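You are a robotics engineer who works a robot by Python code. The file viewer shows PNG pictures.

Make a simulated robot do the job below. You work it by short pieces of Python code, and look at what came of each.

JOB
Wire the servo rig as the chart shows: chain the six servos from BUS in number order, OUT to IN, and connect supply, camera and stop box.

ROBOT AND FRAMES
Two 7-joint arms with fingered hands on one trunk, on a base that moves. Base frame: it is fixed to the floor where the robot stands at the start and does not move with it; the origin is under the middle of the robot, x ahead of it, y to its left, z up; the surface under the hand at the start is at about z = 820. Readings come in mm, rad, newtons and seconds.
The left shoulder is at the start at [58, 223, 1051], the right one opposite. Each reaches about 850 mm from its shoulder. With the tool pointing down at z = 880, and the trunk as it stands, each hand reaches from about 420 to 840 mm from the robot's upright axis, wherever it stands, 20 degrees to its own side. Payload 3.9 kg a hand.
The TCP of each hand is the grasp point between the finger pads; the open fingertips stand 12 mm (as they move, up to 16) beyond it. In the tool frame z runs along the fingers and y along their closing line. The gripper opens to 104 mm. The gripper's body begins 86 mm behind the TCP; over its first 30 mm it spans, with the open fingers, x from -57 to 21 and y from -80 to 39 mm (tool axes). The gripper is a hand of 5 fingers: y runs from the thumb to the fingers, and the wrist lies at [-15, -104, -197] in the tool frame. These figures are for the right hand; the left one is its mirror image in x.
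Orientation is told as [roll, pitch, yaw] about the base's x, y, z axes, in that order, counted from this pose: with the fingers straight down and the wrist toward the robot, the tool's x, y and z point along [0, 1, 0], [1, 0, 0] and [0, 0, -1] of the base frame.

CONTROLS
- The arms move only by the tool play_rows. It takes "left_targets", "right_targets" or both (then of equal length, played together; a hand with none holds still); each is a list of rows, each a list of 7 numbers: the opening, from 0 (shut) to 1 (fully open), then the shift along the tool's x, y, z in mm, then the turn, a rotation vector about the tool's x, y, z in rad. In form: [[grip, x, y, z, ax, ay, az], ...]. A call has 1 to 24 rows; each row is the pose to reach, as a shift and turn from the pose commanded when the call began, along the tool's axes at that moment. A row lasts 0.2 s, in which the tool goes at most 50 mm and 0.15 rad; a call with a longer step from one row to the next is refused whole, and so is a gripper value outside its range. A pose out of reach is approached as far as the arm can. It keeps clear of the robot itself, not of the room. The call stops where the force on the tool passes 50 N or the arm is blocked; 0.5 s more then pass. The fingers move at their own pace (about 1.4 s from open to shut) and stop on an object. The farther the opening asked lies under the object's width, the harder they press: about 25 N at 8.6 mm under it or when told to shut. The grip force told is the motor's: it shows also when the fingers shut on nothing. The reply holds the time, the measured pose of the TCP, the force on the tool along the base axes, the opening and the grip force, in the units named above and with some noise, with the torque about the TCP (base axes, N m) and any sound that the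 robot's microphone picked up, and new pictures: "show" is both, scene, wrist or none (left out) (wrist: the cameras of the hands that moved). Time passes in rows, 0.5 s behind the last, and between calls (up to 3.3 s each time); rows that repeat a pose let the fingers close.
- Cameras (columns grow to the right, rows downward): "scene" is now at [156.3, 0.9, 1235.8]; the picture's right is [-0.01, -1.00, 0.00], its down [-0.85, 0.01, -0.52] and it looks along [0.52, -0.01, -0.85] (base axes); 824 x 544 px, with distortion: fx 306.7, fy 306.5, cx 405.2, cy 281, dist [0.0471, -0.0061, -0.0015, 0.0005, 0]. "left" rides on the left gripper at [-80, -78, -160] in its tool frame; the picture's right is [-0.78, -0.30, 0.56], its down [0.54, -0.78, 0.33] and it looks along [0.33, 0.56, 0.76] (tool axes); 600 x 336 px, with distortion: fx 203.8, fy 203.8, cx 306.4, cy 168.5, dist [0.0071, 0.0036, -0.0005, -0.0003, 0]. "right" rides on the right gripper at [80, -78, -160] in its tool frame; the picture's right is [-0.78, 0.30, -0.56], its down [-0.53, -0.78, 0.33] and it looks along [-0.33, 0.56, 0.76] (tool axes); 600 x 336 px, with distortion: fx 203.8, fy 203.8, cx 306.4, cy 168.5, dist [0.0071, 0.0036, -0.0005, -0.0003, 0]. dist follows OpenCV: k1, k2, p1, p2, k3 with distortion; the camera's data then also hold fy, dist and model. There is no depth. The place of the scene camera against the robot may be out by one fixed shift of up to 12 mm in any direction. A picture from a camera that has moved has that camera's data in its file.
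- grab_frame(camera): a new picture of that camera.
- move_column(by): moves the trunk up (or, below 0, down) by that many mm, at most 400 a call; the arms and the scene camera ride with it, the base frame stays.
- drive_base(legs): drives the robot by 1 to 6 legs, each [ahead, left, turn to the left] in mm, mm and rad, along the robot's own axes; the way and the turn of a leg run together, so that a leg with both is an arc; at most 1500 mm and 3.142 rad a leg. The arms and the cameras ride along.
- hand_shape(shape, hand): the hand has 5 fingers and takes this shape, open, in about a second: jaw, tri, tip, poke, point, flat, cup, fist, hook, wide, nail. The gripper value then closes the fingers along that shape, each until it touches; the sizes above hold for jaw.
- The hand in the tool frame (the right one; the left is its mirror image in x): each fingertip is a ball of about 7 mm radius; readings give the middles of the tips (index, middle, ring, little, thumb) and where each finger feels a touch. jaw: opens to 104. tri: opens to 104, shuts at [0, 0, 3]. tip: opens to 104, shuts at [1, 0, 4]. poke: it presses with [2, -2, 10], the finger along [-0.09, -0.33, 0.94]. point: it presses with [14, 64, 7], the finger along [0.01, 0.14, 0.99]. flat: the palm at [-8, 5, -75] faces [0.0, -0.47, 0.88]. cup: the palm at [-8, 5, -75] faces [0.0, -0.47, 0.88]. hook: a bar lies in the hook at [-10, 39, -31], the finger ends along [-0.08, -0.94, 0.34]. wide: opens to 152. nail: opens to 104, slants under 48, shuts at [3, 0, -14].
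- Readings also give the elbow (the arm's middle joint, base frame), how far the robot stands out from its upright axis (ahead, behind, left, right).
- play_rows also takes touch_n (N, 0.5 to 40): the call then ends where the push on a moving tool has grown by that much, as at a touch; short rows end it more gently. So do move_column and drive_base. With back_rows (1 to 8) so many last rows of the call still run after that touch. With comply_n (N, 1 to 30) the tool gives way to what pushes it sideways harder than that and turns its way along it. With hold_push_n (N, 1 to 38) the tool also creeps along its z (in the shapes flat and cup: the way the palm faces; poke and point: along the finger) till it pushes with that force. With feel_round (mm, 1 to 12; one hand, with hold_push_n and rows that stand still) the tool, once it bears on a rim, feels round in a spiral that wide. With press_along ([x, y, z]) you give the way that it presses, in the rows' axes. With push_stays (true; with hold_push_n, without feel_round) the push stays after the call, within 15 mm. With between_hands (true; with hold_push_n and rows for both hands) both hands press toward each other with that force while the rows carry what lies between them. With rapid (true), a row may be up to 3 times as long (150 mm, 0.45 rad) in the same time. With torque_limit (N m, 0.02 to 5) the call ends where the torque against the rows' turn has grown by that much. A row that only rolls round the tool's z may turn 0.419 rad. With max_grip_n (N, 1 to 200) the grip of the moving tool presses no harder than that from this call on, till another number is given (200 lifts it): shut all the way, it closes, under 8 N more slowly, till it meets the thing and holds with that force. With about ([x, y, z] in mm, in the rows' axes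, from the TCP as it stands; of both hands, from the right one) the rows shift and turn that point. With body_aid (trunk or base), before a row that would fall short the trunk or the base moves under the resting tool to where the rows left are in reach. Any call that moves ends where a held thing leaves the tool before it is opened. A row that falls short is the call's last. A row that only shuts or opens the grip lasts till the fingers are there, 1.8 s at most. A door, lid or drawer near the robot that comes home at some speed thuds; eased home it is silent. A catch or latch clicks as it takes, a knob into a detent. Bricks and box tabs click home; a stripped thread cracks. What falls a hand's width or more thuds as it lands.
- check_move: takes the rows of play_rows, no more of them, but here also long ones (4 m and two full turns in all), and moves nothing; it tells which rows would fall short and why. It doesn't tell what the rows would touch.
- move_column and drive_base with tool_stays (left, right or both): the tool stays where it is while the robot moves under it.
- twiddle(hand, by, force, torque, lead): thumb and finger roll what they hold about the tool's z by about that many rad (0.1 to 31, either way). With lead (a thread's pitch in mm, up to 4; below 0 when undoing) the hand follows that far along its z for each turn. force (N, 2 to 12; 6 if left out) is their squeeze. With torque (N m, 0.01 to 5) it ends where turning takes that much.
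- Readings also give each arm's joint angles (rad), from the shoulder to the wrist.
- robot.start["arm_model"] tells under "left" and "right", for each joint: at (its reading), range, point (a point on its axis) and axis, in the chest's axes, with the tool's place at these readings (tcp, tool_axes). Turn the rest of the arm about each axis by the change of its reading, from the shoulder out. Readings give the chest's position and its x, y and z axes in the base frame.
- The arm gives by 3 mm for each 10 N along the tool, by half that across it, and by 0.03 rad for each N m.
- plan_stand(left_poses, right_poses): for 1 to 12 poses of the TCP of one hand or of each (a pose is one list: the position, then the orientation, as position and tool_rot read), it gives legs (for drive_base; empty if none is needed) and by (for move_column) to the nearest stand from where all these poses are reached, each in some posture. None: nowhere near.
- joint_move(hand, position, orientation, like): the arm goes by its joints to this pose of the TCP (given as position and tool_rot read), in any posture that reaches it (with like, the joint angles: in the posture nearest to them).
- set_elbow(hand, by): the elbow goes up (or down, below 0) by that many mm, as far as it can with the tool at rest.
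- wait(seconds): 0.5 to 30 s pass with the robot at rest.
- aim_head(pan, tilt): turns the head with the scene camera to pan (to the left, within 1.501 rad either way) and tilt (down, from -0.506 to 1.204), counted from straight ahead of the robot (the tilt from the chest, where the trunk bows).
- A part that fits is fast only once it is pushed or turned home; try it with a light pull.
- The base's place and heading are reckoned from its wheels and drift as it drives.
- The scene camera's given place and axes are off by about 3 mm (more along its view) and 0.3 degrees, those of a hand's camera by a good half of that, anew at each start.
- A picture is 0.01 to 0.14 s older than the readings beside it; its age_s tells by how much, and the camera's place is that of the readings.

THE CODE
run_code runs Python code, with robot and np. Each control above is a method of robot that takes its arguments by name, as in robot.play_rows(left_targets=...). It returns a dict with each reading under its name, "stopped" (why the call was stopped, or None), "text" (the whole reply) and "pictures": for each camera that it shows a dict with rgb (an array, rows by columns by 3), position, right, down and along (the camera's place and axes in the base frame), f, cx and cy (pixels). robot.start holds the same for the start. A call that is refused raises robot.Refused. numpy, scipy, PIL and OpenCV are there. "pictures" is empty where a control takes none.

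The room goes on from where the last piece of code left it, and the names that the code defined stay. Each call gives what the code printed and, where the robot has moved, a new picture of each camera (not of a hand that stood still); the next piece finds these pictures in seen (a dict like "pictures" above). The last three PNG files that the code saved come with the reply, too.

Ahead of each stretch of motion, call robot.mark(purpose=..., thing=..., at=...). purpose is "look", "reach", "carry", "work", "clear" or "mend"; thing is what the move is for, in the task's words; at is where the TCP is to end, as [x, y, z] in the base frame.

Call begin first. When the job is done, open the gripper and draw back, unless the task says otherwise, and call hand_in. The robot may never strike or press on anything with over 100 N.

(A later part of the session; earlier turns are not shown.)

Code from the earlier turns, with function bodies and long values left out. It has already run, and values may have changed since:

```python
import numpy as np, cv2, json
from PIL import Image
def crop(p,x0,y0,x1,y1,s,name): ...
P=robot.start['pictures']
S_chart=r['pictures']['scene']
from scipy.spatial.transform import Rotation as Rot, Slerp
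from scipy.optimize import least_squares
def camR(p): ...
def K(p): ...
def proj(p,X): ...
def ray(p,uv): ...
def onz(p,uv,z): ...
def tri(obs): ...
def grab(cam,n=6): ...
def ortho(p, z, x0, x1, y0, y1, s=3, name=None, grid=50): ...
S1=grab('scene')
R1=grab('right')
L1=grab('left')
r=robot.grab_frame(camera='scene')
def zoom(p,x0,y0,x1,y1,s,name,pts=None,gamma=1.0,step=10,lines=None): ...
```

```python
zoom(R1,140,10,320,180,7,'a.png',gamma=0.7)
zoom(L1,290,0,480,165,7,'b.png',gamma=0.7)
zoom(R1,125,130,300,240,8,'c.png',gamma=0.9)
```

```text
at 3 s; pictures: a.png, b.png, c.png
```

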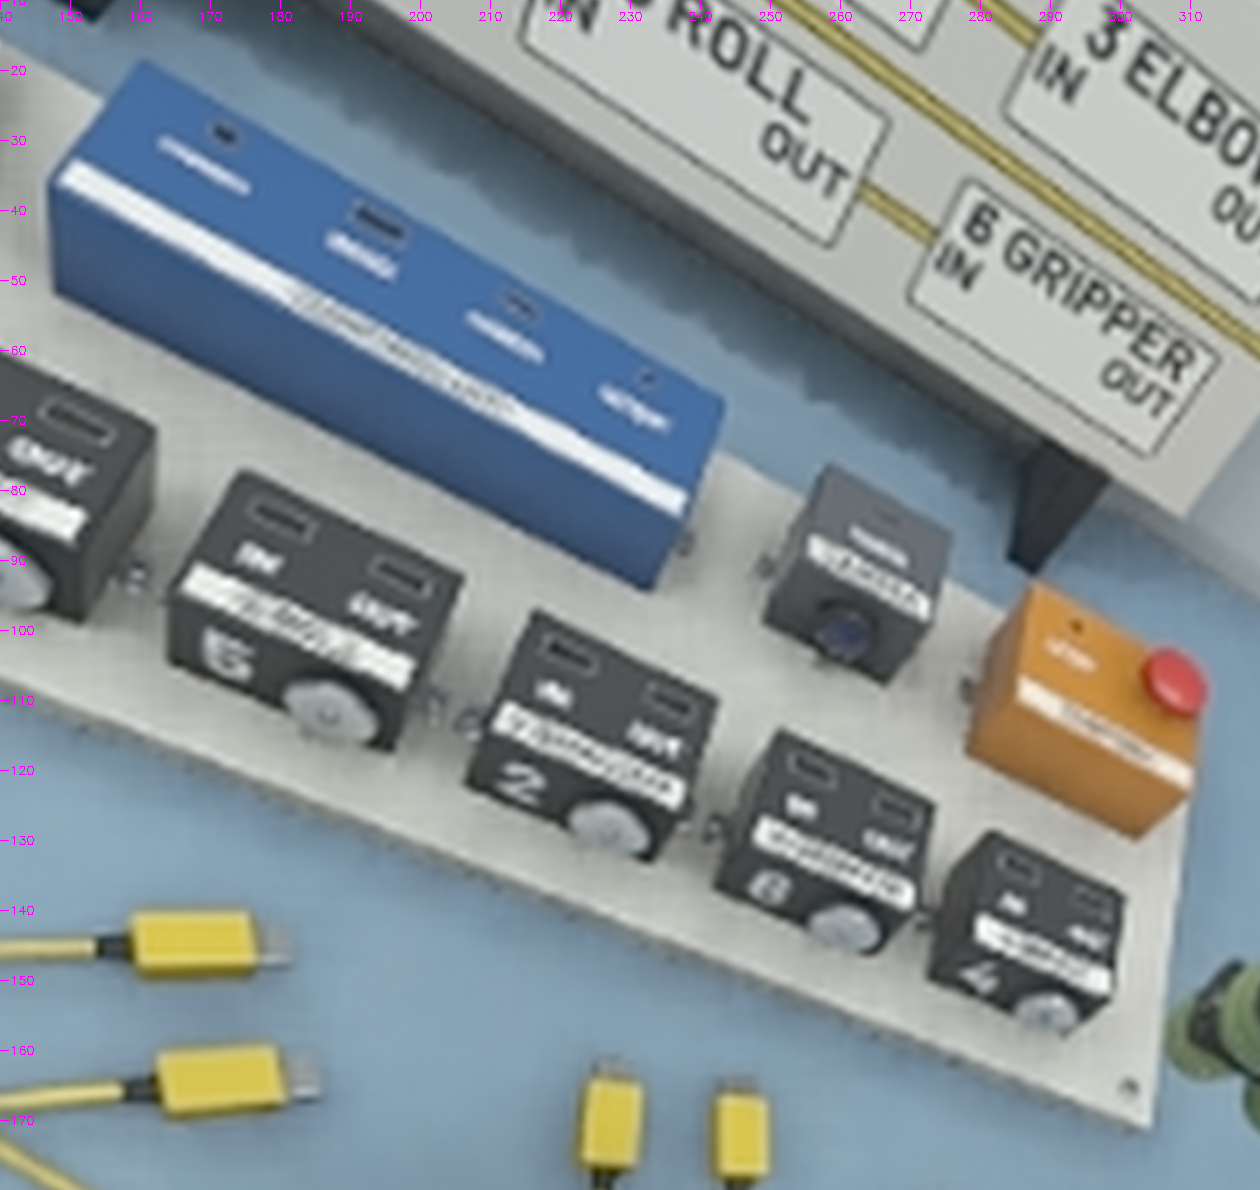

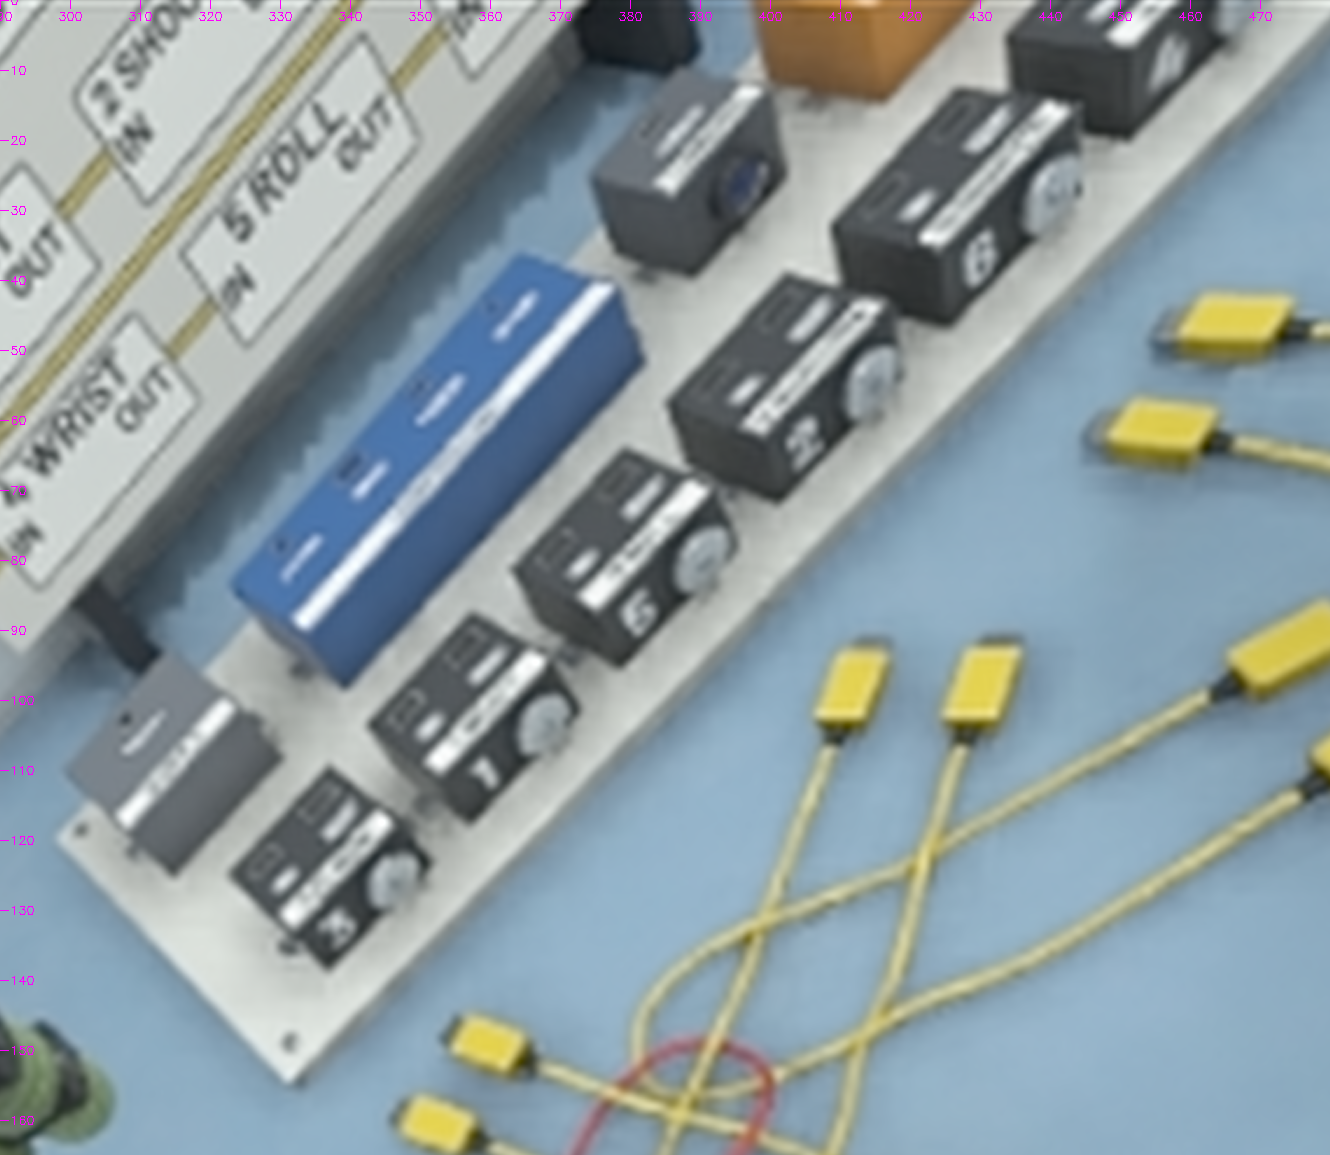

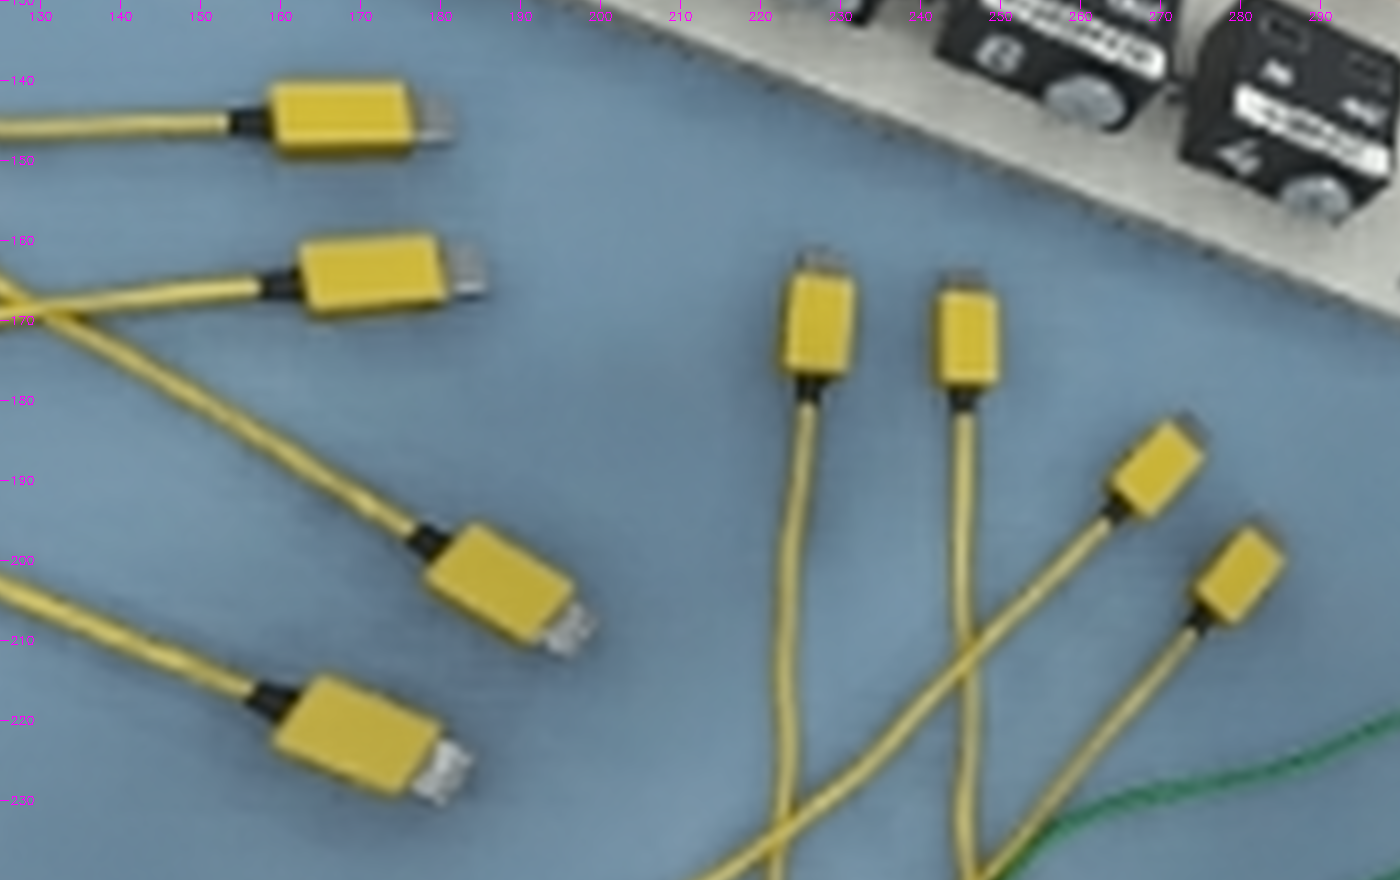

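```python
oS={'3I':(276.6,185.9),'3O':(293.2,184.9),'1I':(317.9,183.0),'1O':(334.1,182.0),'5I':(358.9,180.1),'5O':(375.1,178.8),'2I':(399.2,176.8),'2O':(415.3,175.6),'6I':(439.2,173.4),'6O':(454.8,172.0),'4I':(479.0,170.0),'4O':(494.6,168.6),'sup':(285.1,147.9),'cP':(332.4,144.7),'BUS':(351.9,143.4),'cV':(371.3,142.0),'cS':(390.6,140.6),'cam':(431.9,137.2),'stop':(468.7,134.0),'scR':(519.1,196.4),'scL':(256.4,218.4),'FL':(249.4,224.1),'FR':(527.0,200.3)}
oR={'3I':(66.6,30.0),'3O':(93.4,42.9),'1I':(129.8,60.2),'1O':(150.9,70.2),'5I':(179.9,84.1),'5O':(197.1,92.3),'2I':(221.1,103.7),'2O':(235.9,110.4),'6I':(256.0,119.9),'6O':(268.1,125.6),'4I':(285.4,133.7),'4O':(296.0,138.7),'cP':(172.1,29.0),'BUS':(194.0,41.6),'cV':(214.1,53.3),'cS':(232.7,64.0),'cam':(267.0,83.7),'stop':(293.9,99.4),'scR':(301.3,165.3),'FR':(304.6,171.1)}
oL={'3I':(327.9,123.1),'3O':(335.7,114.4),'1I':(347.9,101.3),'1O':(356.3,92.3),'5I':(369.3,78.4),'6I':(416.4,28.4),'2O':(401.4,44.0),'sup':(307.9,102.7),'cP':(330.1,77.7),'BUS':(339.9,66.7),'cV':(350.0,55.3),'cS':(360.4,43.6),'cam':(382.7,18.3),'scL':(331.4,148.9),'FL':(331.1,154.6)}
def adj(p,d):
    q=dict(p); Rm=camR(p)@Rot.from_rotvec(d[3:6]).as_matrix()
    q['position']=np.array(p['position'])+d[:3]; q['right'],q['down'],q['along']=Rm.T
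    return q
names=list(oS)
for n in names:
    if n in oR and n in oL: print(n,tri([(R1,oR[n]),(L1,oL[n])]))
X0=np.array([tri([(c,o[n]) for c,o in((S1,oS),(R1,oR),(L1,oL)) if n in o])[0] for n in names])
def res(x):
    cs=[adj(S1,x[:6]),adj(R1,x[6:12]),adj(L1,x[12:18])]; X=x[18:].reshape(-1,3); out=[]
    for c,o in zip(cs,(oS,oR,oL)):
        for i,n in enumerate(names):
            if n in o: out+=list((proj(c,X[i])[0]-o[n])/0.25)
    out+=list(x[:3]/7)+list(x[3:6]/0.004)+list(x[6:9]/1.7)+list(x[9:12]/0.003)+list(x[12:15]/1.7)+list(x[15:18]/0.003)
    return np.array(out)
s=least_squares(res,np.r_[np.zeros(18),X0.ravel()])
print(s.cost,s.x[:18].reshape(3,6)*[1,1,1,1000,1000,1000])
dS=s.x[:6]
XS={n:s.x[18:].reshape(-1,3)[i] for i,n in enumerate(names)}
for n in names: print(n,XS[n])
```

```text
3I (array([583.92, 325.71, 872.02]), [array([0.  , 0.09]), array([-0.04, -0.02])])
3O (array([590.23, 296.39, 873.53]), [array([-0.  , -0.16]), array([0.07, 0.05])])
1I (array([601.55, 252.99, 873.04]), [array([ 0.01, -0.21]), array([0.1 , 0.07])])
1O (array([608.1 , 224.02, 873.82]), [array([ 0.01, -0.18]), array([0.1 , 0.06])])
5I (array([618.88, 180.41, 873.68]), [array([ 0.03, -0.25]), array([0.15, 0.09])])
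2O (array([644.5 ,  79.1 , 873.46]), [array([ 0.03, -0.2 ]), array([0.15, 0.08])])
6I (array([654.81,  35.6 , 873.41]), [array([ 0.  , -0.02]), array([0.01, 0.01])])
cP (array([713.12, 256.53, 879.31]), [array([ 0.04, -0.34]), array([0.17, 0.13])])
BUS (array([721.91, 218.34, 879.96]), [array([ 0.04, -0.24]), array([0.13, 0.1 ])])
cV (array([730.88, 179.99, 880.35]), [array([ 0.05, -0.25]), array([0.14, 0.11])])
cS (array([740.79, 141.58, 880.03]), [array([ 0.05, -0.22]), array([0.13, 0.1 ])])
cam (array([764.77,  61.2 , 876.83]), [array([ 0.07, -0.27]), array([0.19, 0.15])])
6.598902926402479 [[ 1.61  0.6  -6.59  0.7  -0.99  0.75]
 [-0.4  -0.38  0.64  0.59  0.28 -0.51]
 [ 0.31  0.35 -0.25 -0.63  0.82  0.36]]
3I [583.8  325.75 872.27]
3O [590.38 296.7  872.83]
1I [601.7  253.25 872.5 ]
1O [608.58 224.44 872.63]
5I [619.56 180.55 872.45]
5O [625.9  151.4  873.18]
2I [636.32 107.69 873.61]
2O [645.84  78.86 871.68]
6I [656.02  35.3  872.21]
6O [662.65   6.92 872.89]
4I [674.81 -37.17 871.69]
4O [681.94 -65.8  871.64]
sup [691.26 347.87 878.27]
cP [713.65 256.73 878.49]
BUS [722.96 218.62 878.62]
cV [732.06 180.21 878.88]
cS [741.75 141.83 878.71]
cam [766.7   60.77 875.5 ]
stop [778.83 -13.32 879.69]
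scR [ 648.41 -117.52  839.3 ]
scL [530.58 356.34 839.08]
FL [516.96 364.55 837.01]
FR [ 639.04 -131.37  839.33]
at 3 s; pictures: none, as the robot has not moved
```

```python
S1a=adj(S1,s.x[:6]);R1a=adj(R1,s.x[6:12]);L1a=adj(L1,s.x[12:18])
zoom(S1,355,215,530,310,8,'a.png',gamma=0.9)
zoom(S1,150,225,345,360,7,'b.png',gamma=0.9)
zoom(R1,0,80,135,250,7,'c.png',gamma=0.9)
```

```text
at 3 s; pictures: a.png, b.png, c.png
```

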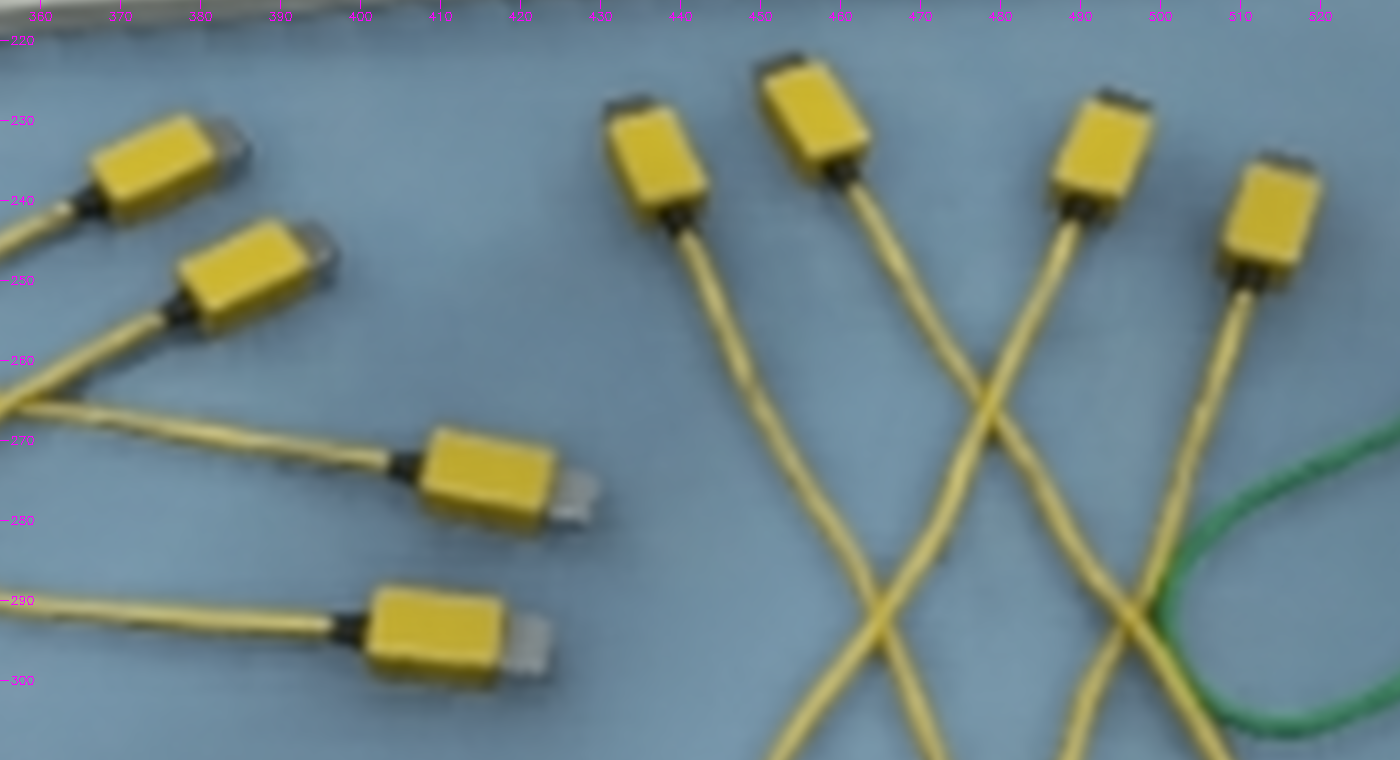

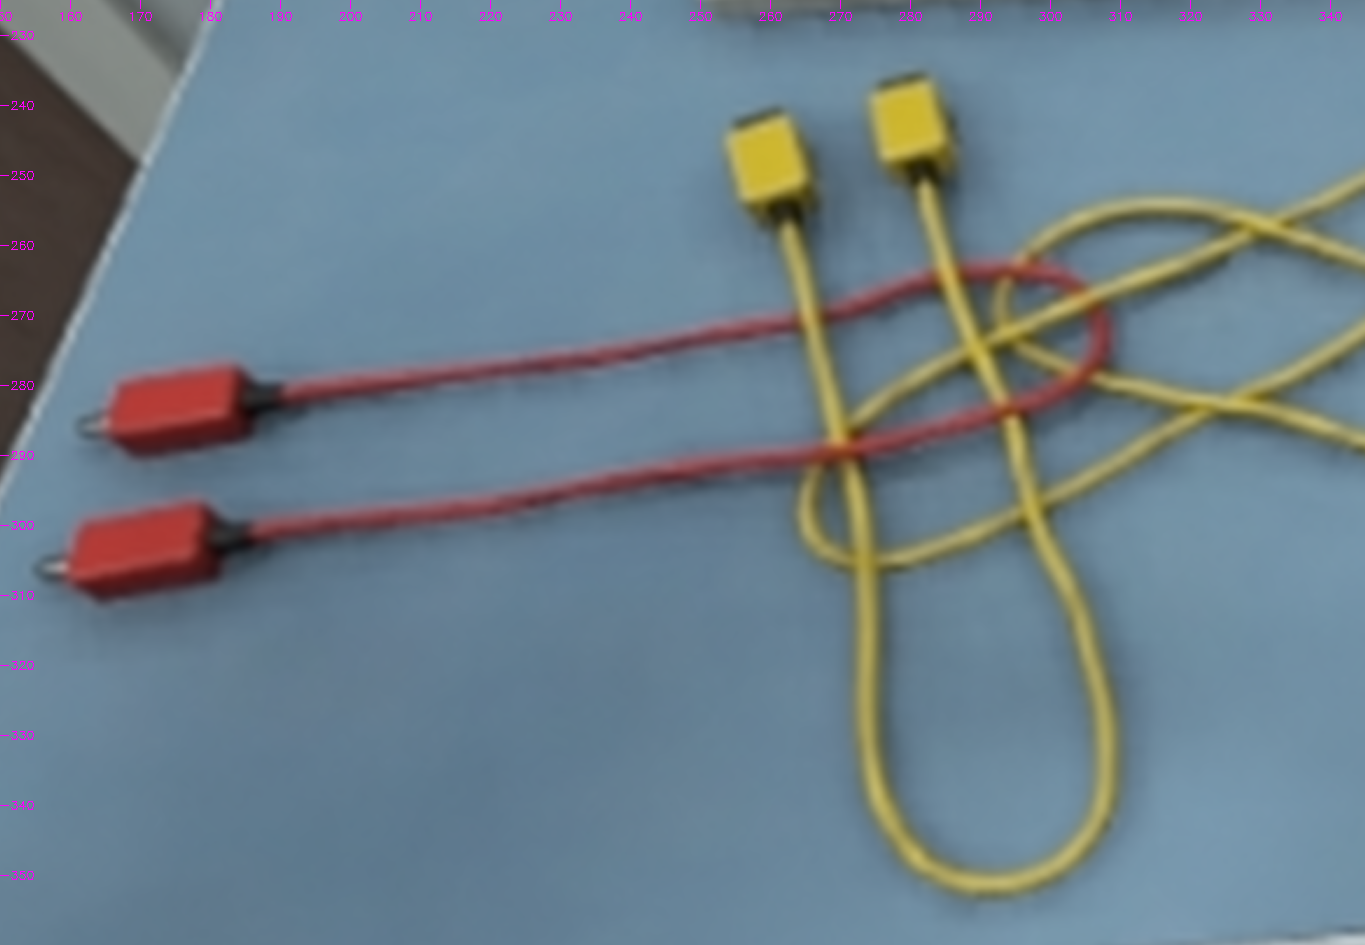

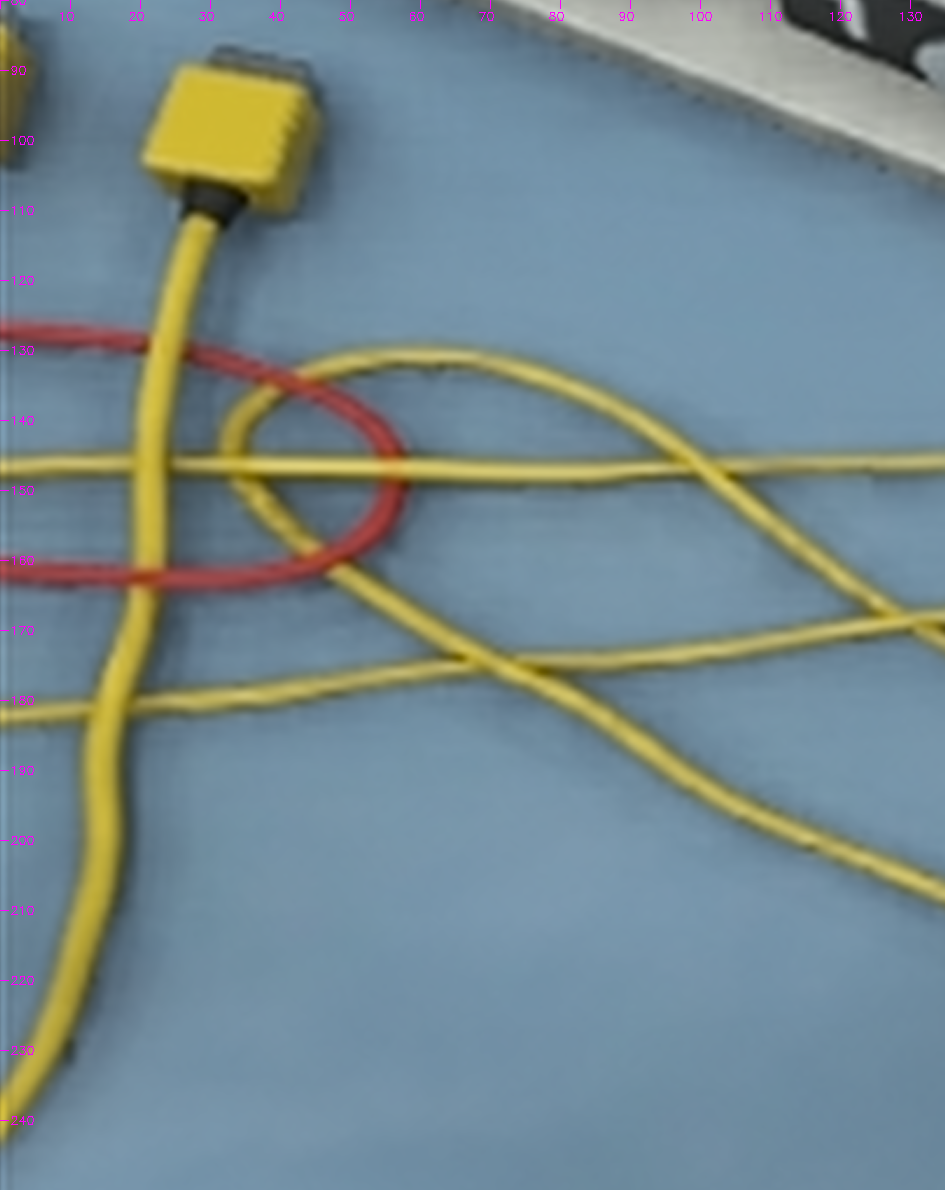

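```python
zoom(S1,540,155,824,330,5,'a.png',gamma=0.9)
zoom(L1,315,130,470,240,9,'b.png',gamma=0.9)
zoom(S1,425,215,625,350,7,'c.png',gamma=0.9)
```

```text
at 3 s; pictures: a.png, b.png, c.png
```

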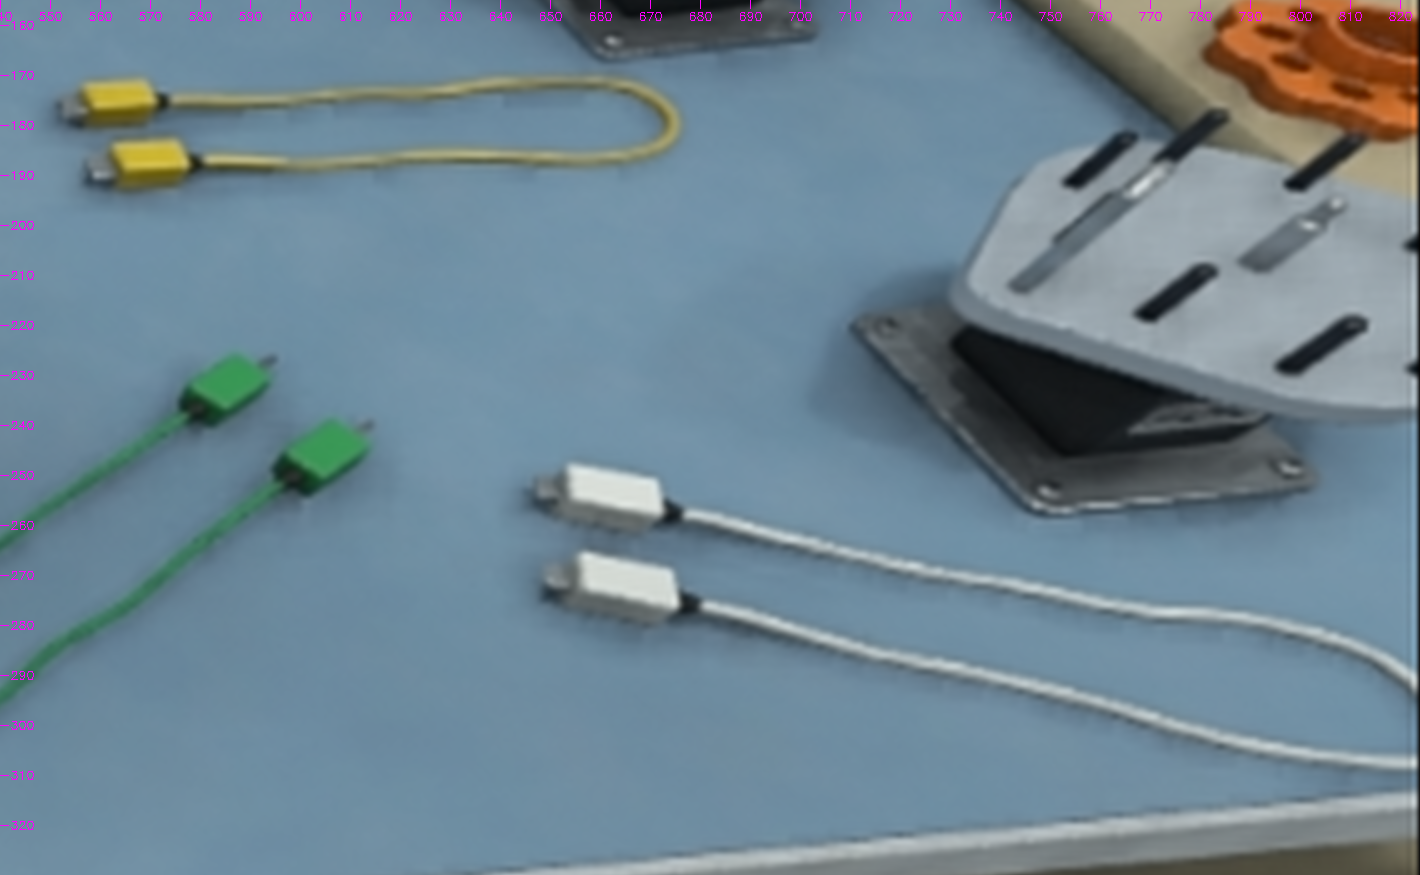

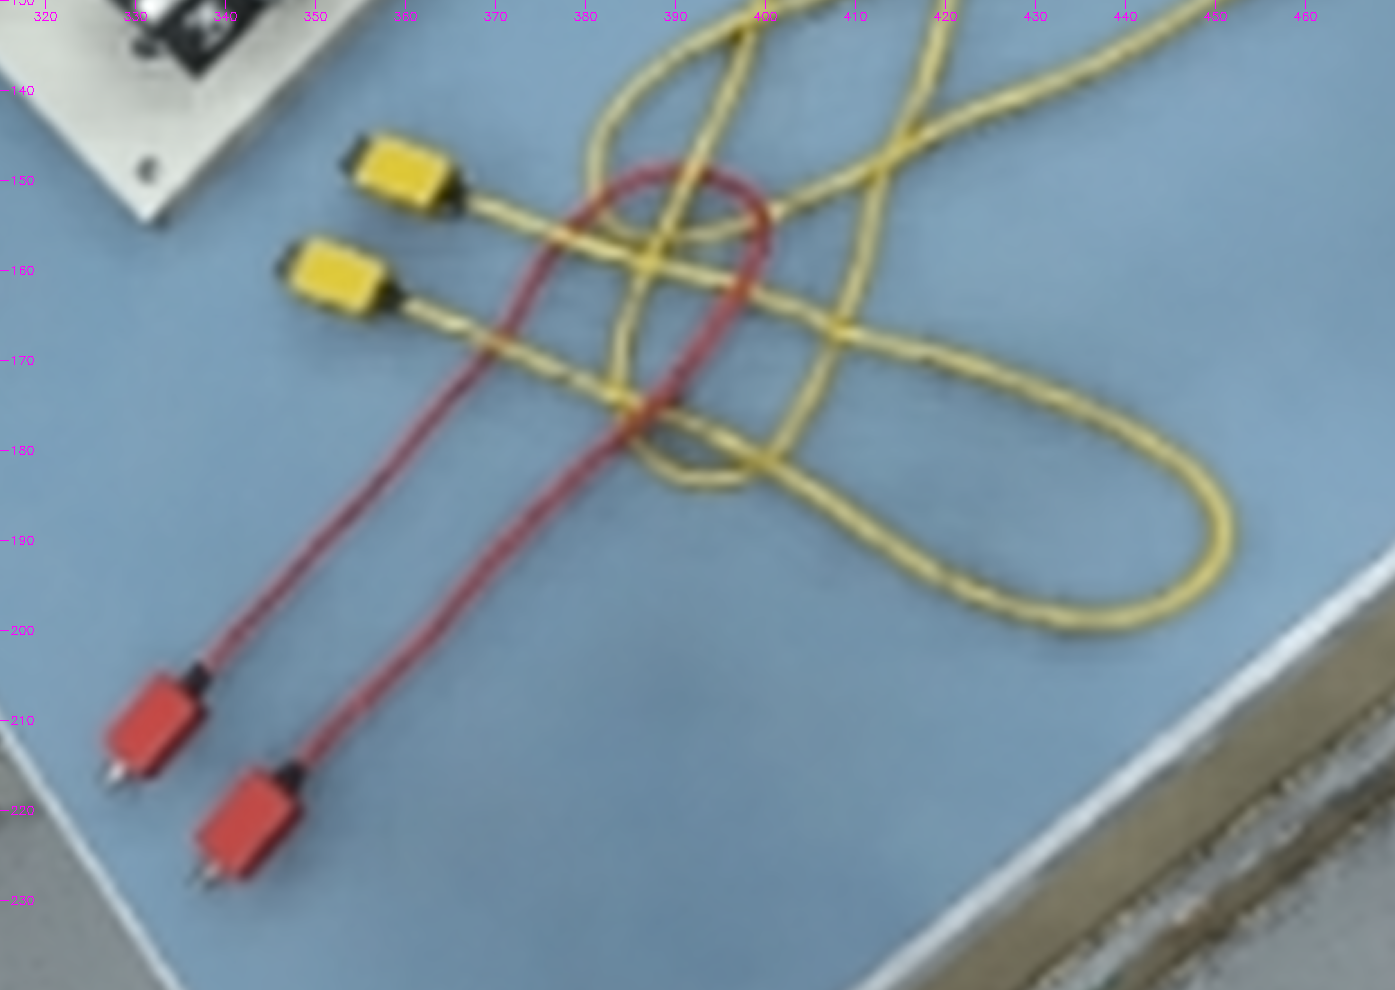

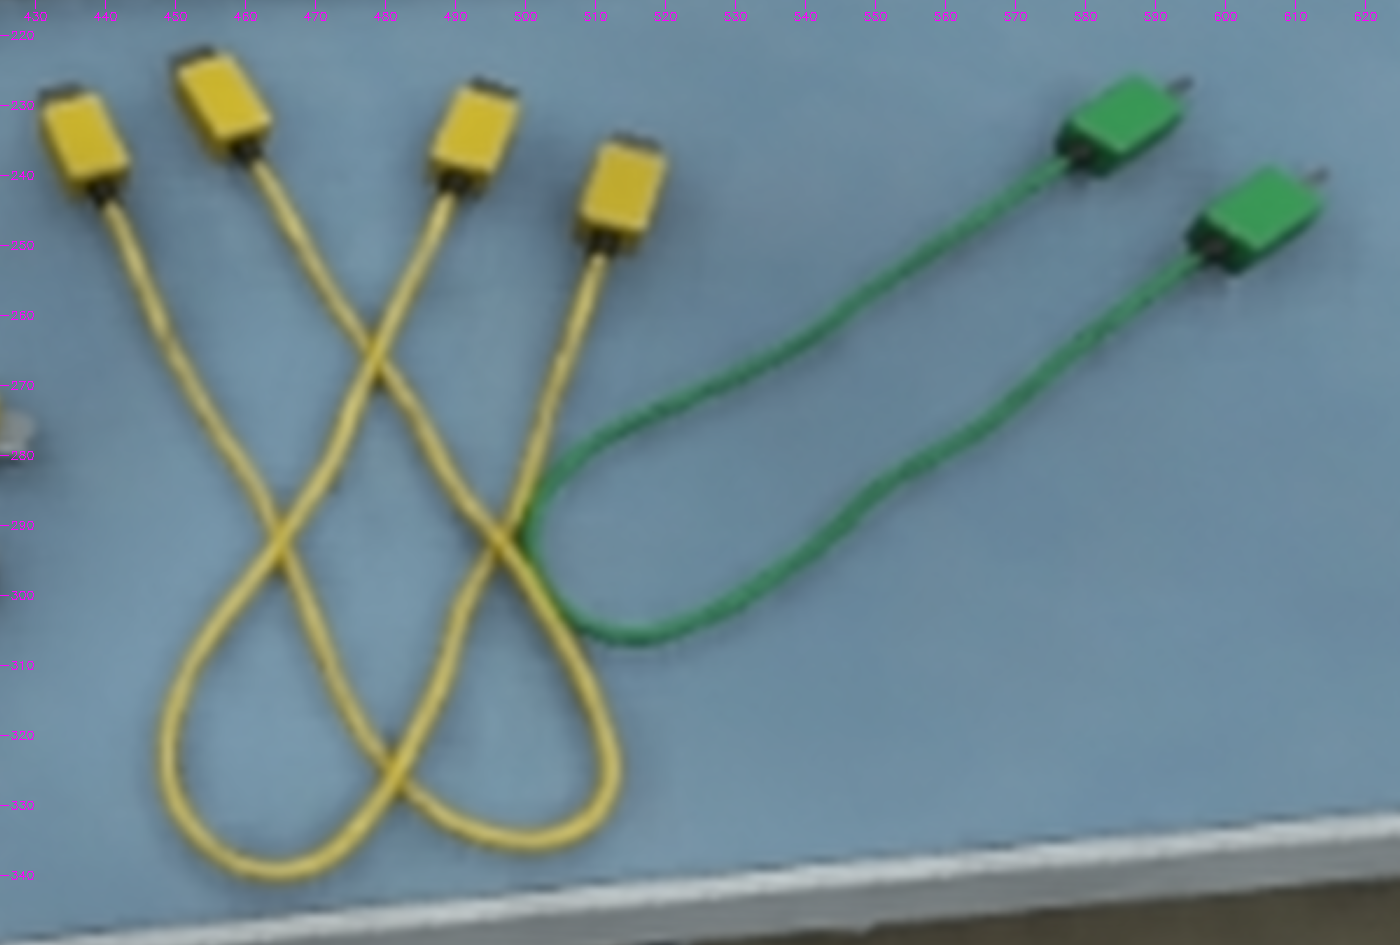

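```python
def zp(o,s_,pts): return [(o[0]+a/s_,o[1]+b/s_) for a,b in pts]
for a,b in [([(377,586),(503,596),(503,661),(366,649)],[(322,673),(443,726),(393,796),(271,743)]),
 ([(436,428),(557,449),(544,508),(421,484)],[(474,521),(576,590),(525,646),(424,574)]),
 ([(178,267),(274,217),(311,262),(212,311)],[(299,243),(436,234),(445,297),(309,307)]),
 ([(89,163),(187,112),(218,155),(120,205)],[(268,87),(405,81),(413,143),(275,147)])]:
    A=zp((355,215),8,a);B=zp((125,130),8,b)
    X=np.array([tri([(S1a,u),(R1a,v)])[0] for u,v in zip(A,B)])
    Xz=onz(S1a,A,X[:,2].mean())
    print(X.mean(0),X[:,2],np.linalg.norm(Xz-np.roll(Xz,1,0),axis=1))
# cord crossings / table
print(tri([(S1a,zp((150,225),7,[(995,885)])[0]),(L1a,zp((315,130),9,[(1205,570)])[0])]))
S0a=adj(P['scene'],s.x[:6])
ortho(S1a,832,250,800,-250,520,2,'a.png')
ortho(S0a,832,350,900,-750,-50,2,'b.png')
```

```text
[407.59  56.18 840.29] [839.05 840.33 841.46 840.31] [14.33 24.25 14.56 25.93]
[445.24  51.15 840.17] [838.87 841.54 841.66 838.62] [14.12 24.69 14.63 24.84]
[492.14 109.45 838.87] [838.69 838.78 839.   839.01] [14.45 24.16 15.25 24.21]
[519.69 134.79 838.54] [838.14 838.85 839.21 837.95] [14.56 25.52 15.06 25.01]
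(array([296.21, 201.11, 837.83]), [array([ 0.55, -1.13]), array([0.4 , 0.85])])
at 3 s; pictures: a.png, b.png
```

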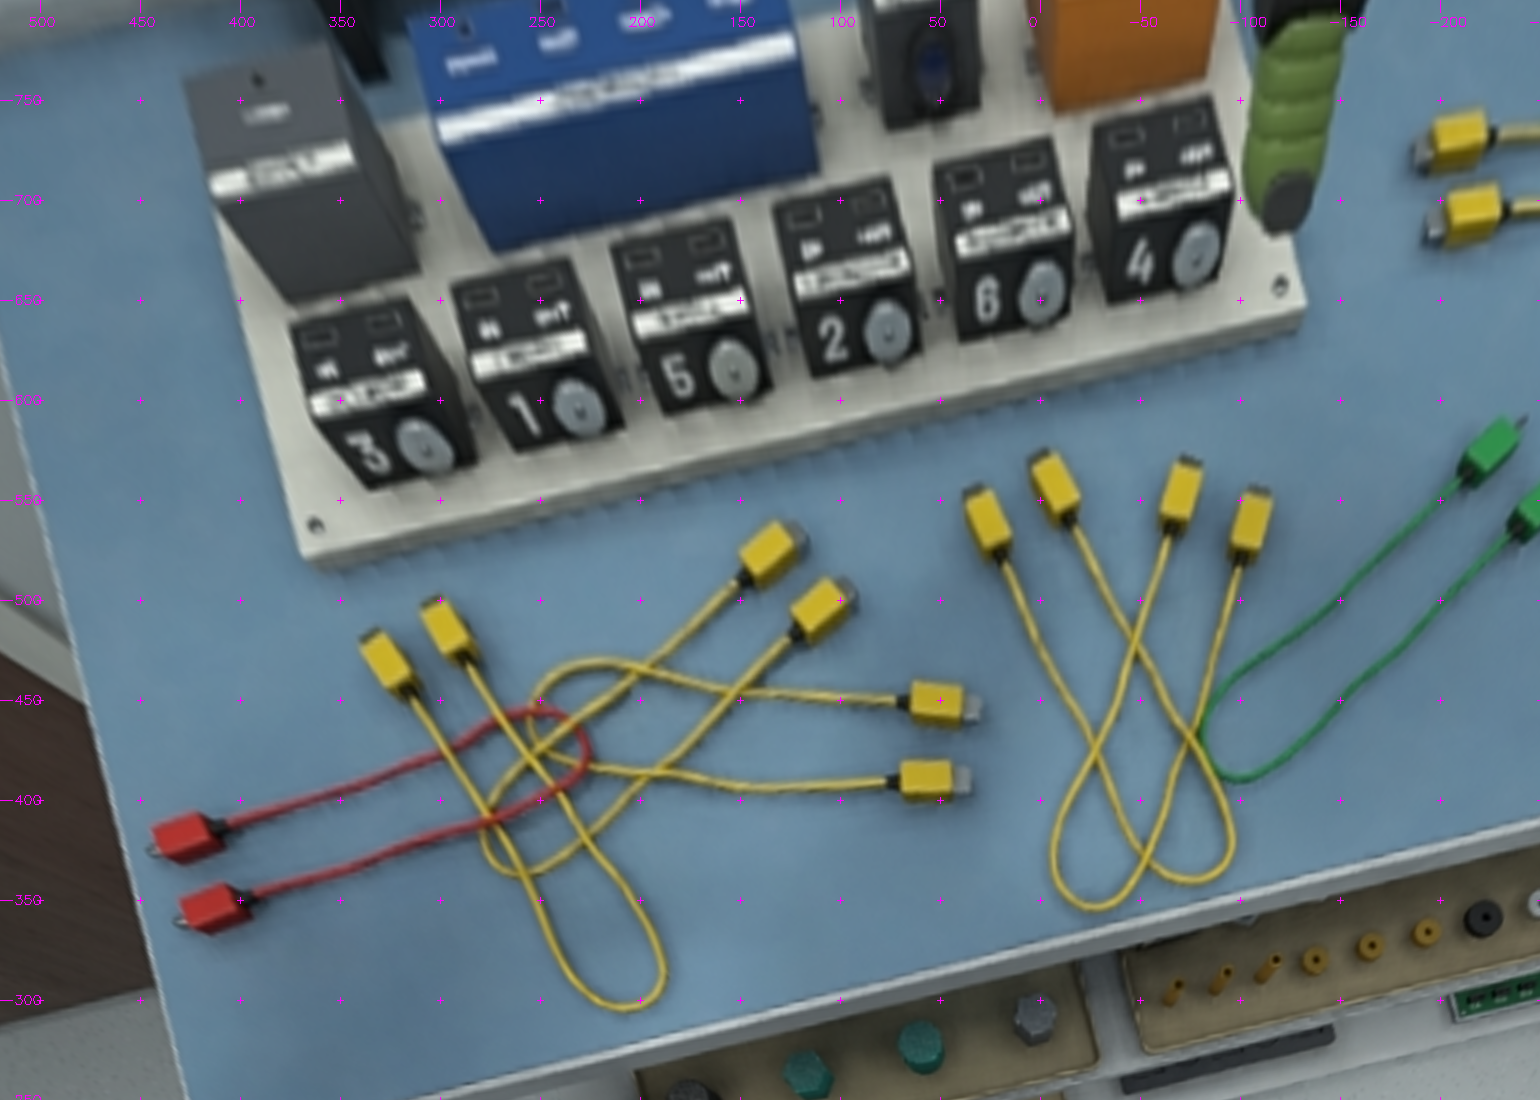

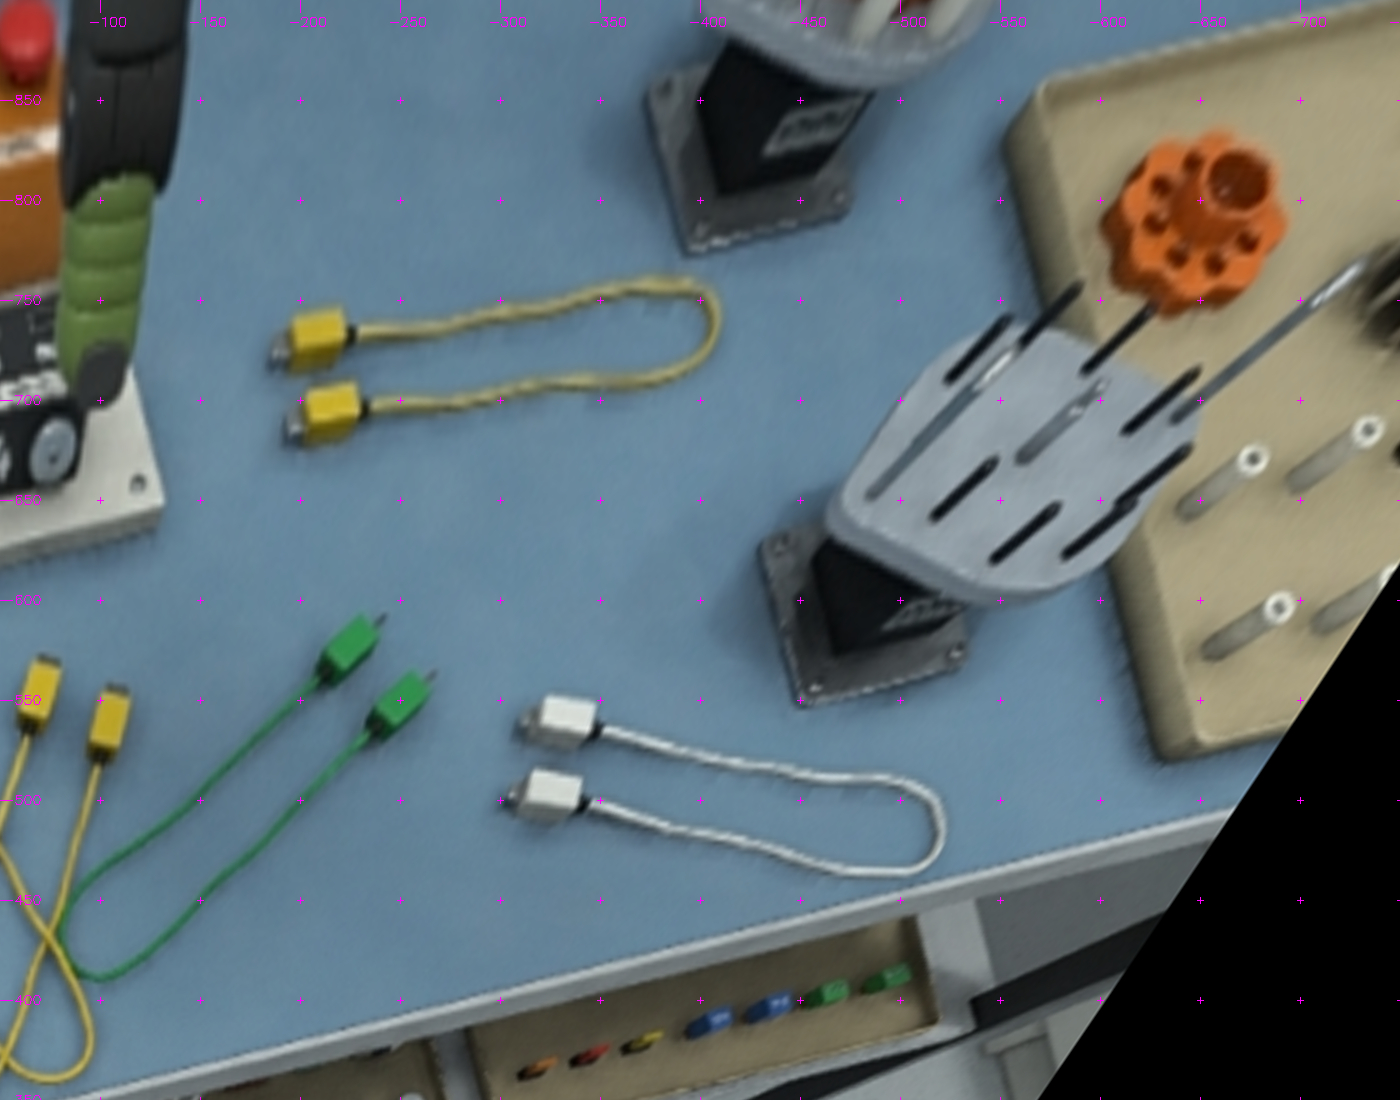

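```python
robot.mark(purpose="reach", thing="lead plug", at=[435,-40,1078])
r=robot.hand_shape(shape='tip',hand='right')
r=robot.hand_shape(shape='tip',hand='left')
print(r['text'])
last=r
S2=grab('scene',3);R2=grab('right',3);L2=grab('left',3)
zoom(R2,240,100,600,336,4,'a.png',gamma=0.7)
zoom(S2,440,0,700,200,5,'b.png',gamma=0.7)
```

```text
t: 4.6
left_position: [280.0, 333.9, 1118.5]
left_tool_rot: [0.0, 0.0, -0.001]
left_force: [1.0, 0.6, -0.8]
left_ft_torque: [-0.03, -0.01, -0.01]
left_gripper_width: 97.7
left_grip_force: 0.0
left_shape: tip
left_fingertips: [[0.2, 58.1, 1.7], [9.5, -4.6, -44.5], [26.1, -6.7, -51.1], [36.5, -9.0, -55.4], [-0.1, -58.6, 2.0]]
left_joint angles: [0.888, 1.941, 0.253, 2.218, 2.061, -1.597, 0.688]
left_elbow: [-9.2, 527.1, 1153.5]
right_position: [435.1, -39.6, 1078.8]
right_tool_rot: [-0.001, 0.002, -0.001]
right_force: [0.0, -0.1, -1.0]
right_ft_torque: [-0.01, 0.02, -0.03]
right_gripper_width: 97.8
right_grip_force: 0.0
right_shape: tip
right_fingertips: [[0.1, 57.3, 2.5], [-8.7, -3.5, -47.0], [-25.3, -7.4, -55.0], [-36.1, -7.9, -61.0], [0.2, -60.0, 1.0]]
right_joint angles: [2.475, 0.468, -1.62, 1.932, -1.497, 1.536, -1.682]
right_elbow: [282.0, -353.4, 1251.5]
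trunk travel left (down, up): [-175.0, 216.0]
robot x, y, heading: [2.9, -3.3, -0.001]
stands out: [502.0, 424.0, 607.0, 412.0]
chest position: [17.6, 1.7, 1057.6]
chest axes: [[0.986, -0.0002, -0.1668], [0.0, 1.0, -0.0013], [0.1668, 0.0013, 0.986]]
head pan, tilt: [0.152, 0.801]
at 7 s; pictures: scene, right, left, a.png, b.png
```

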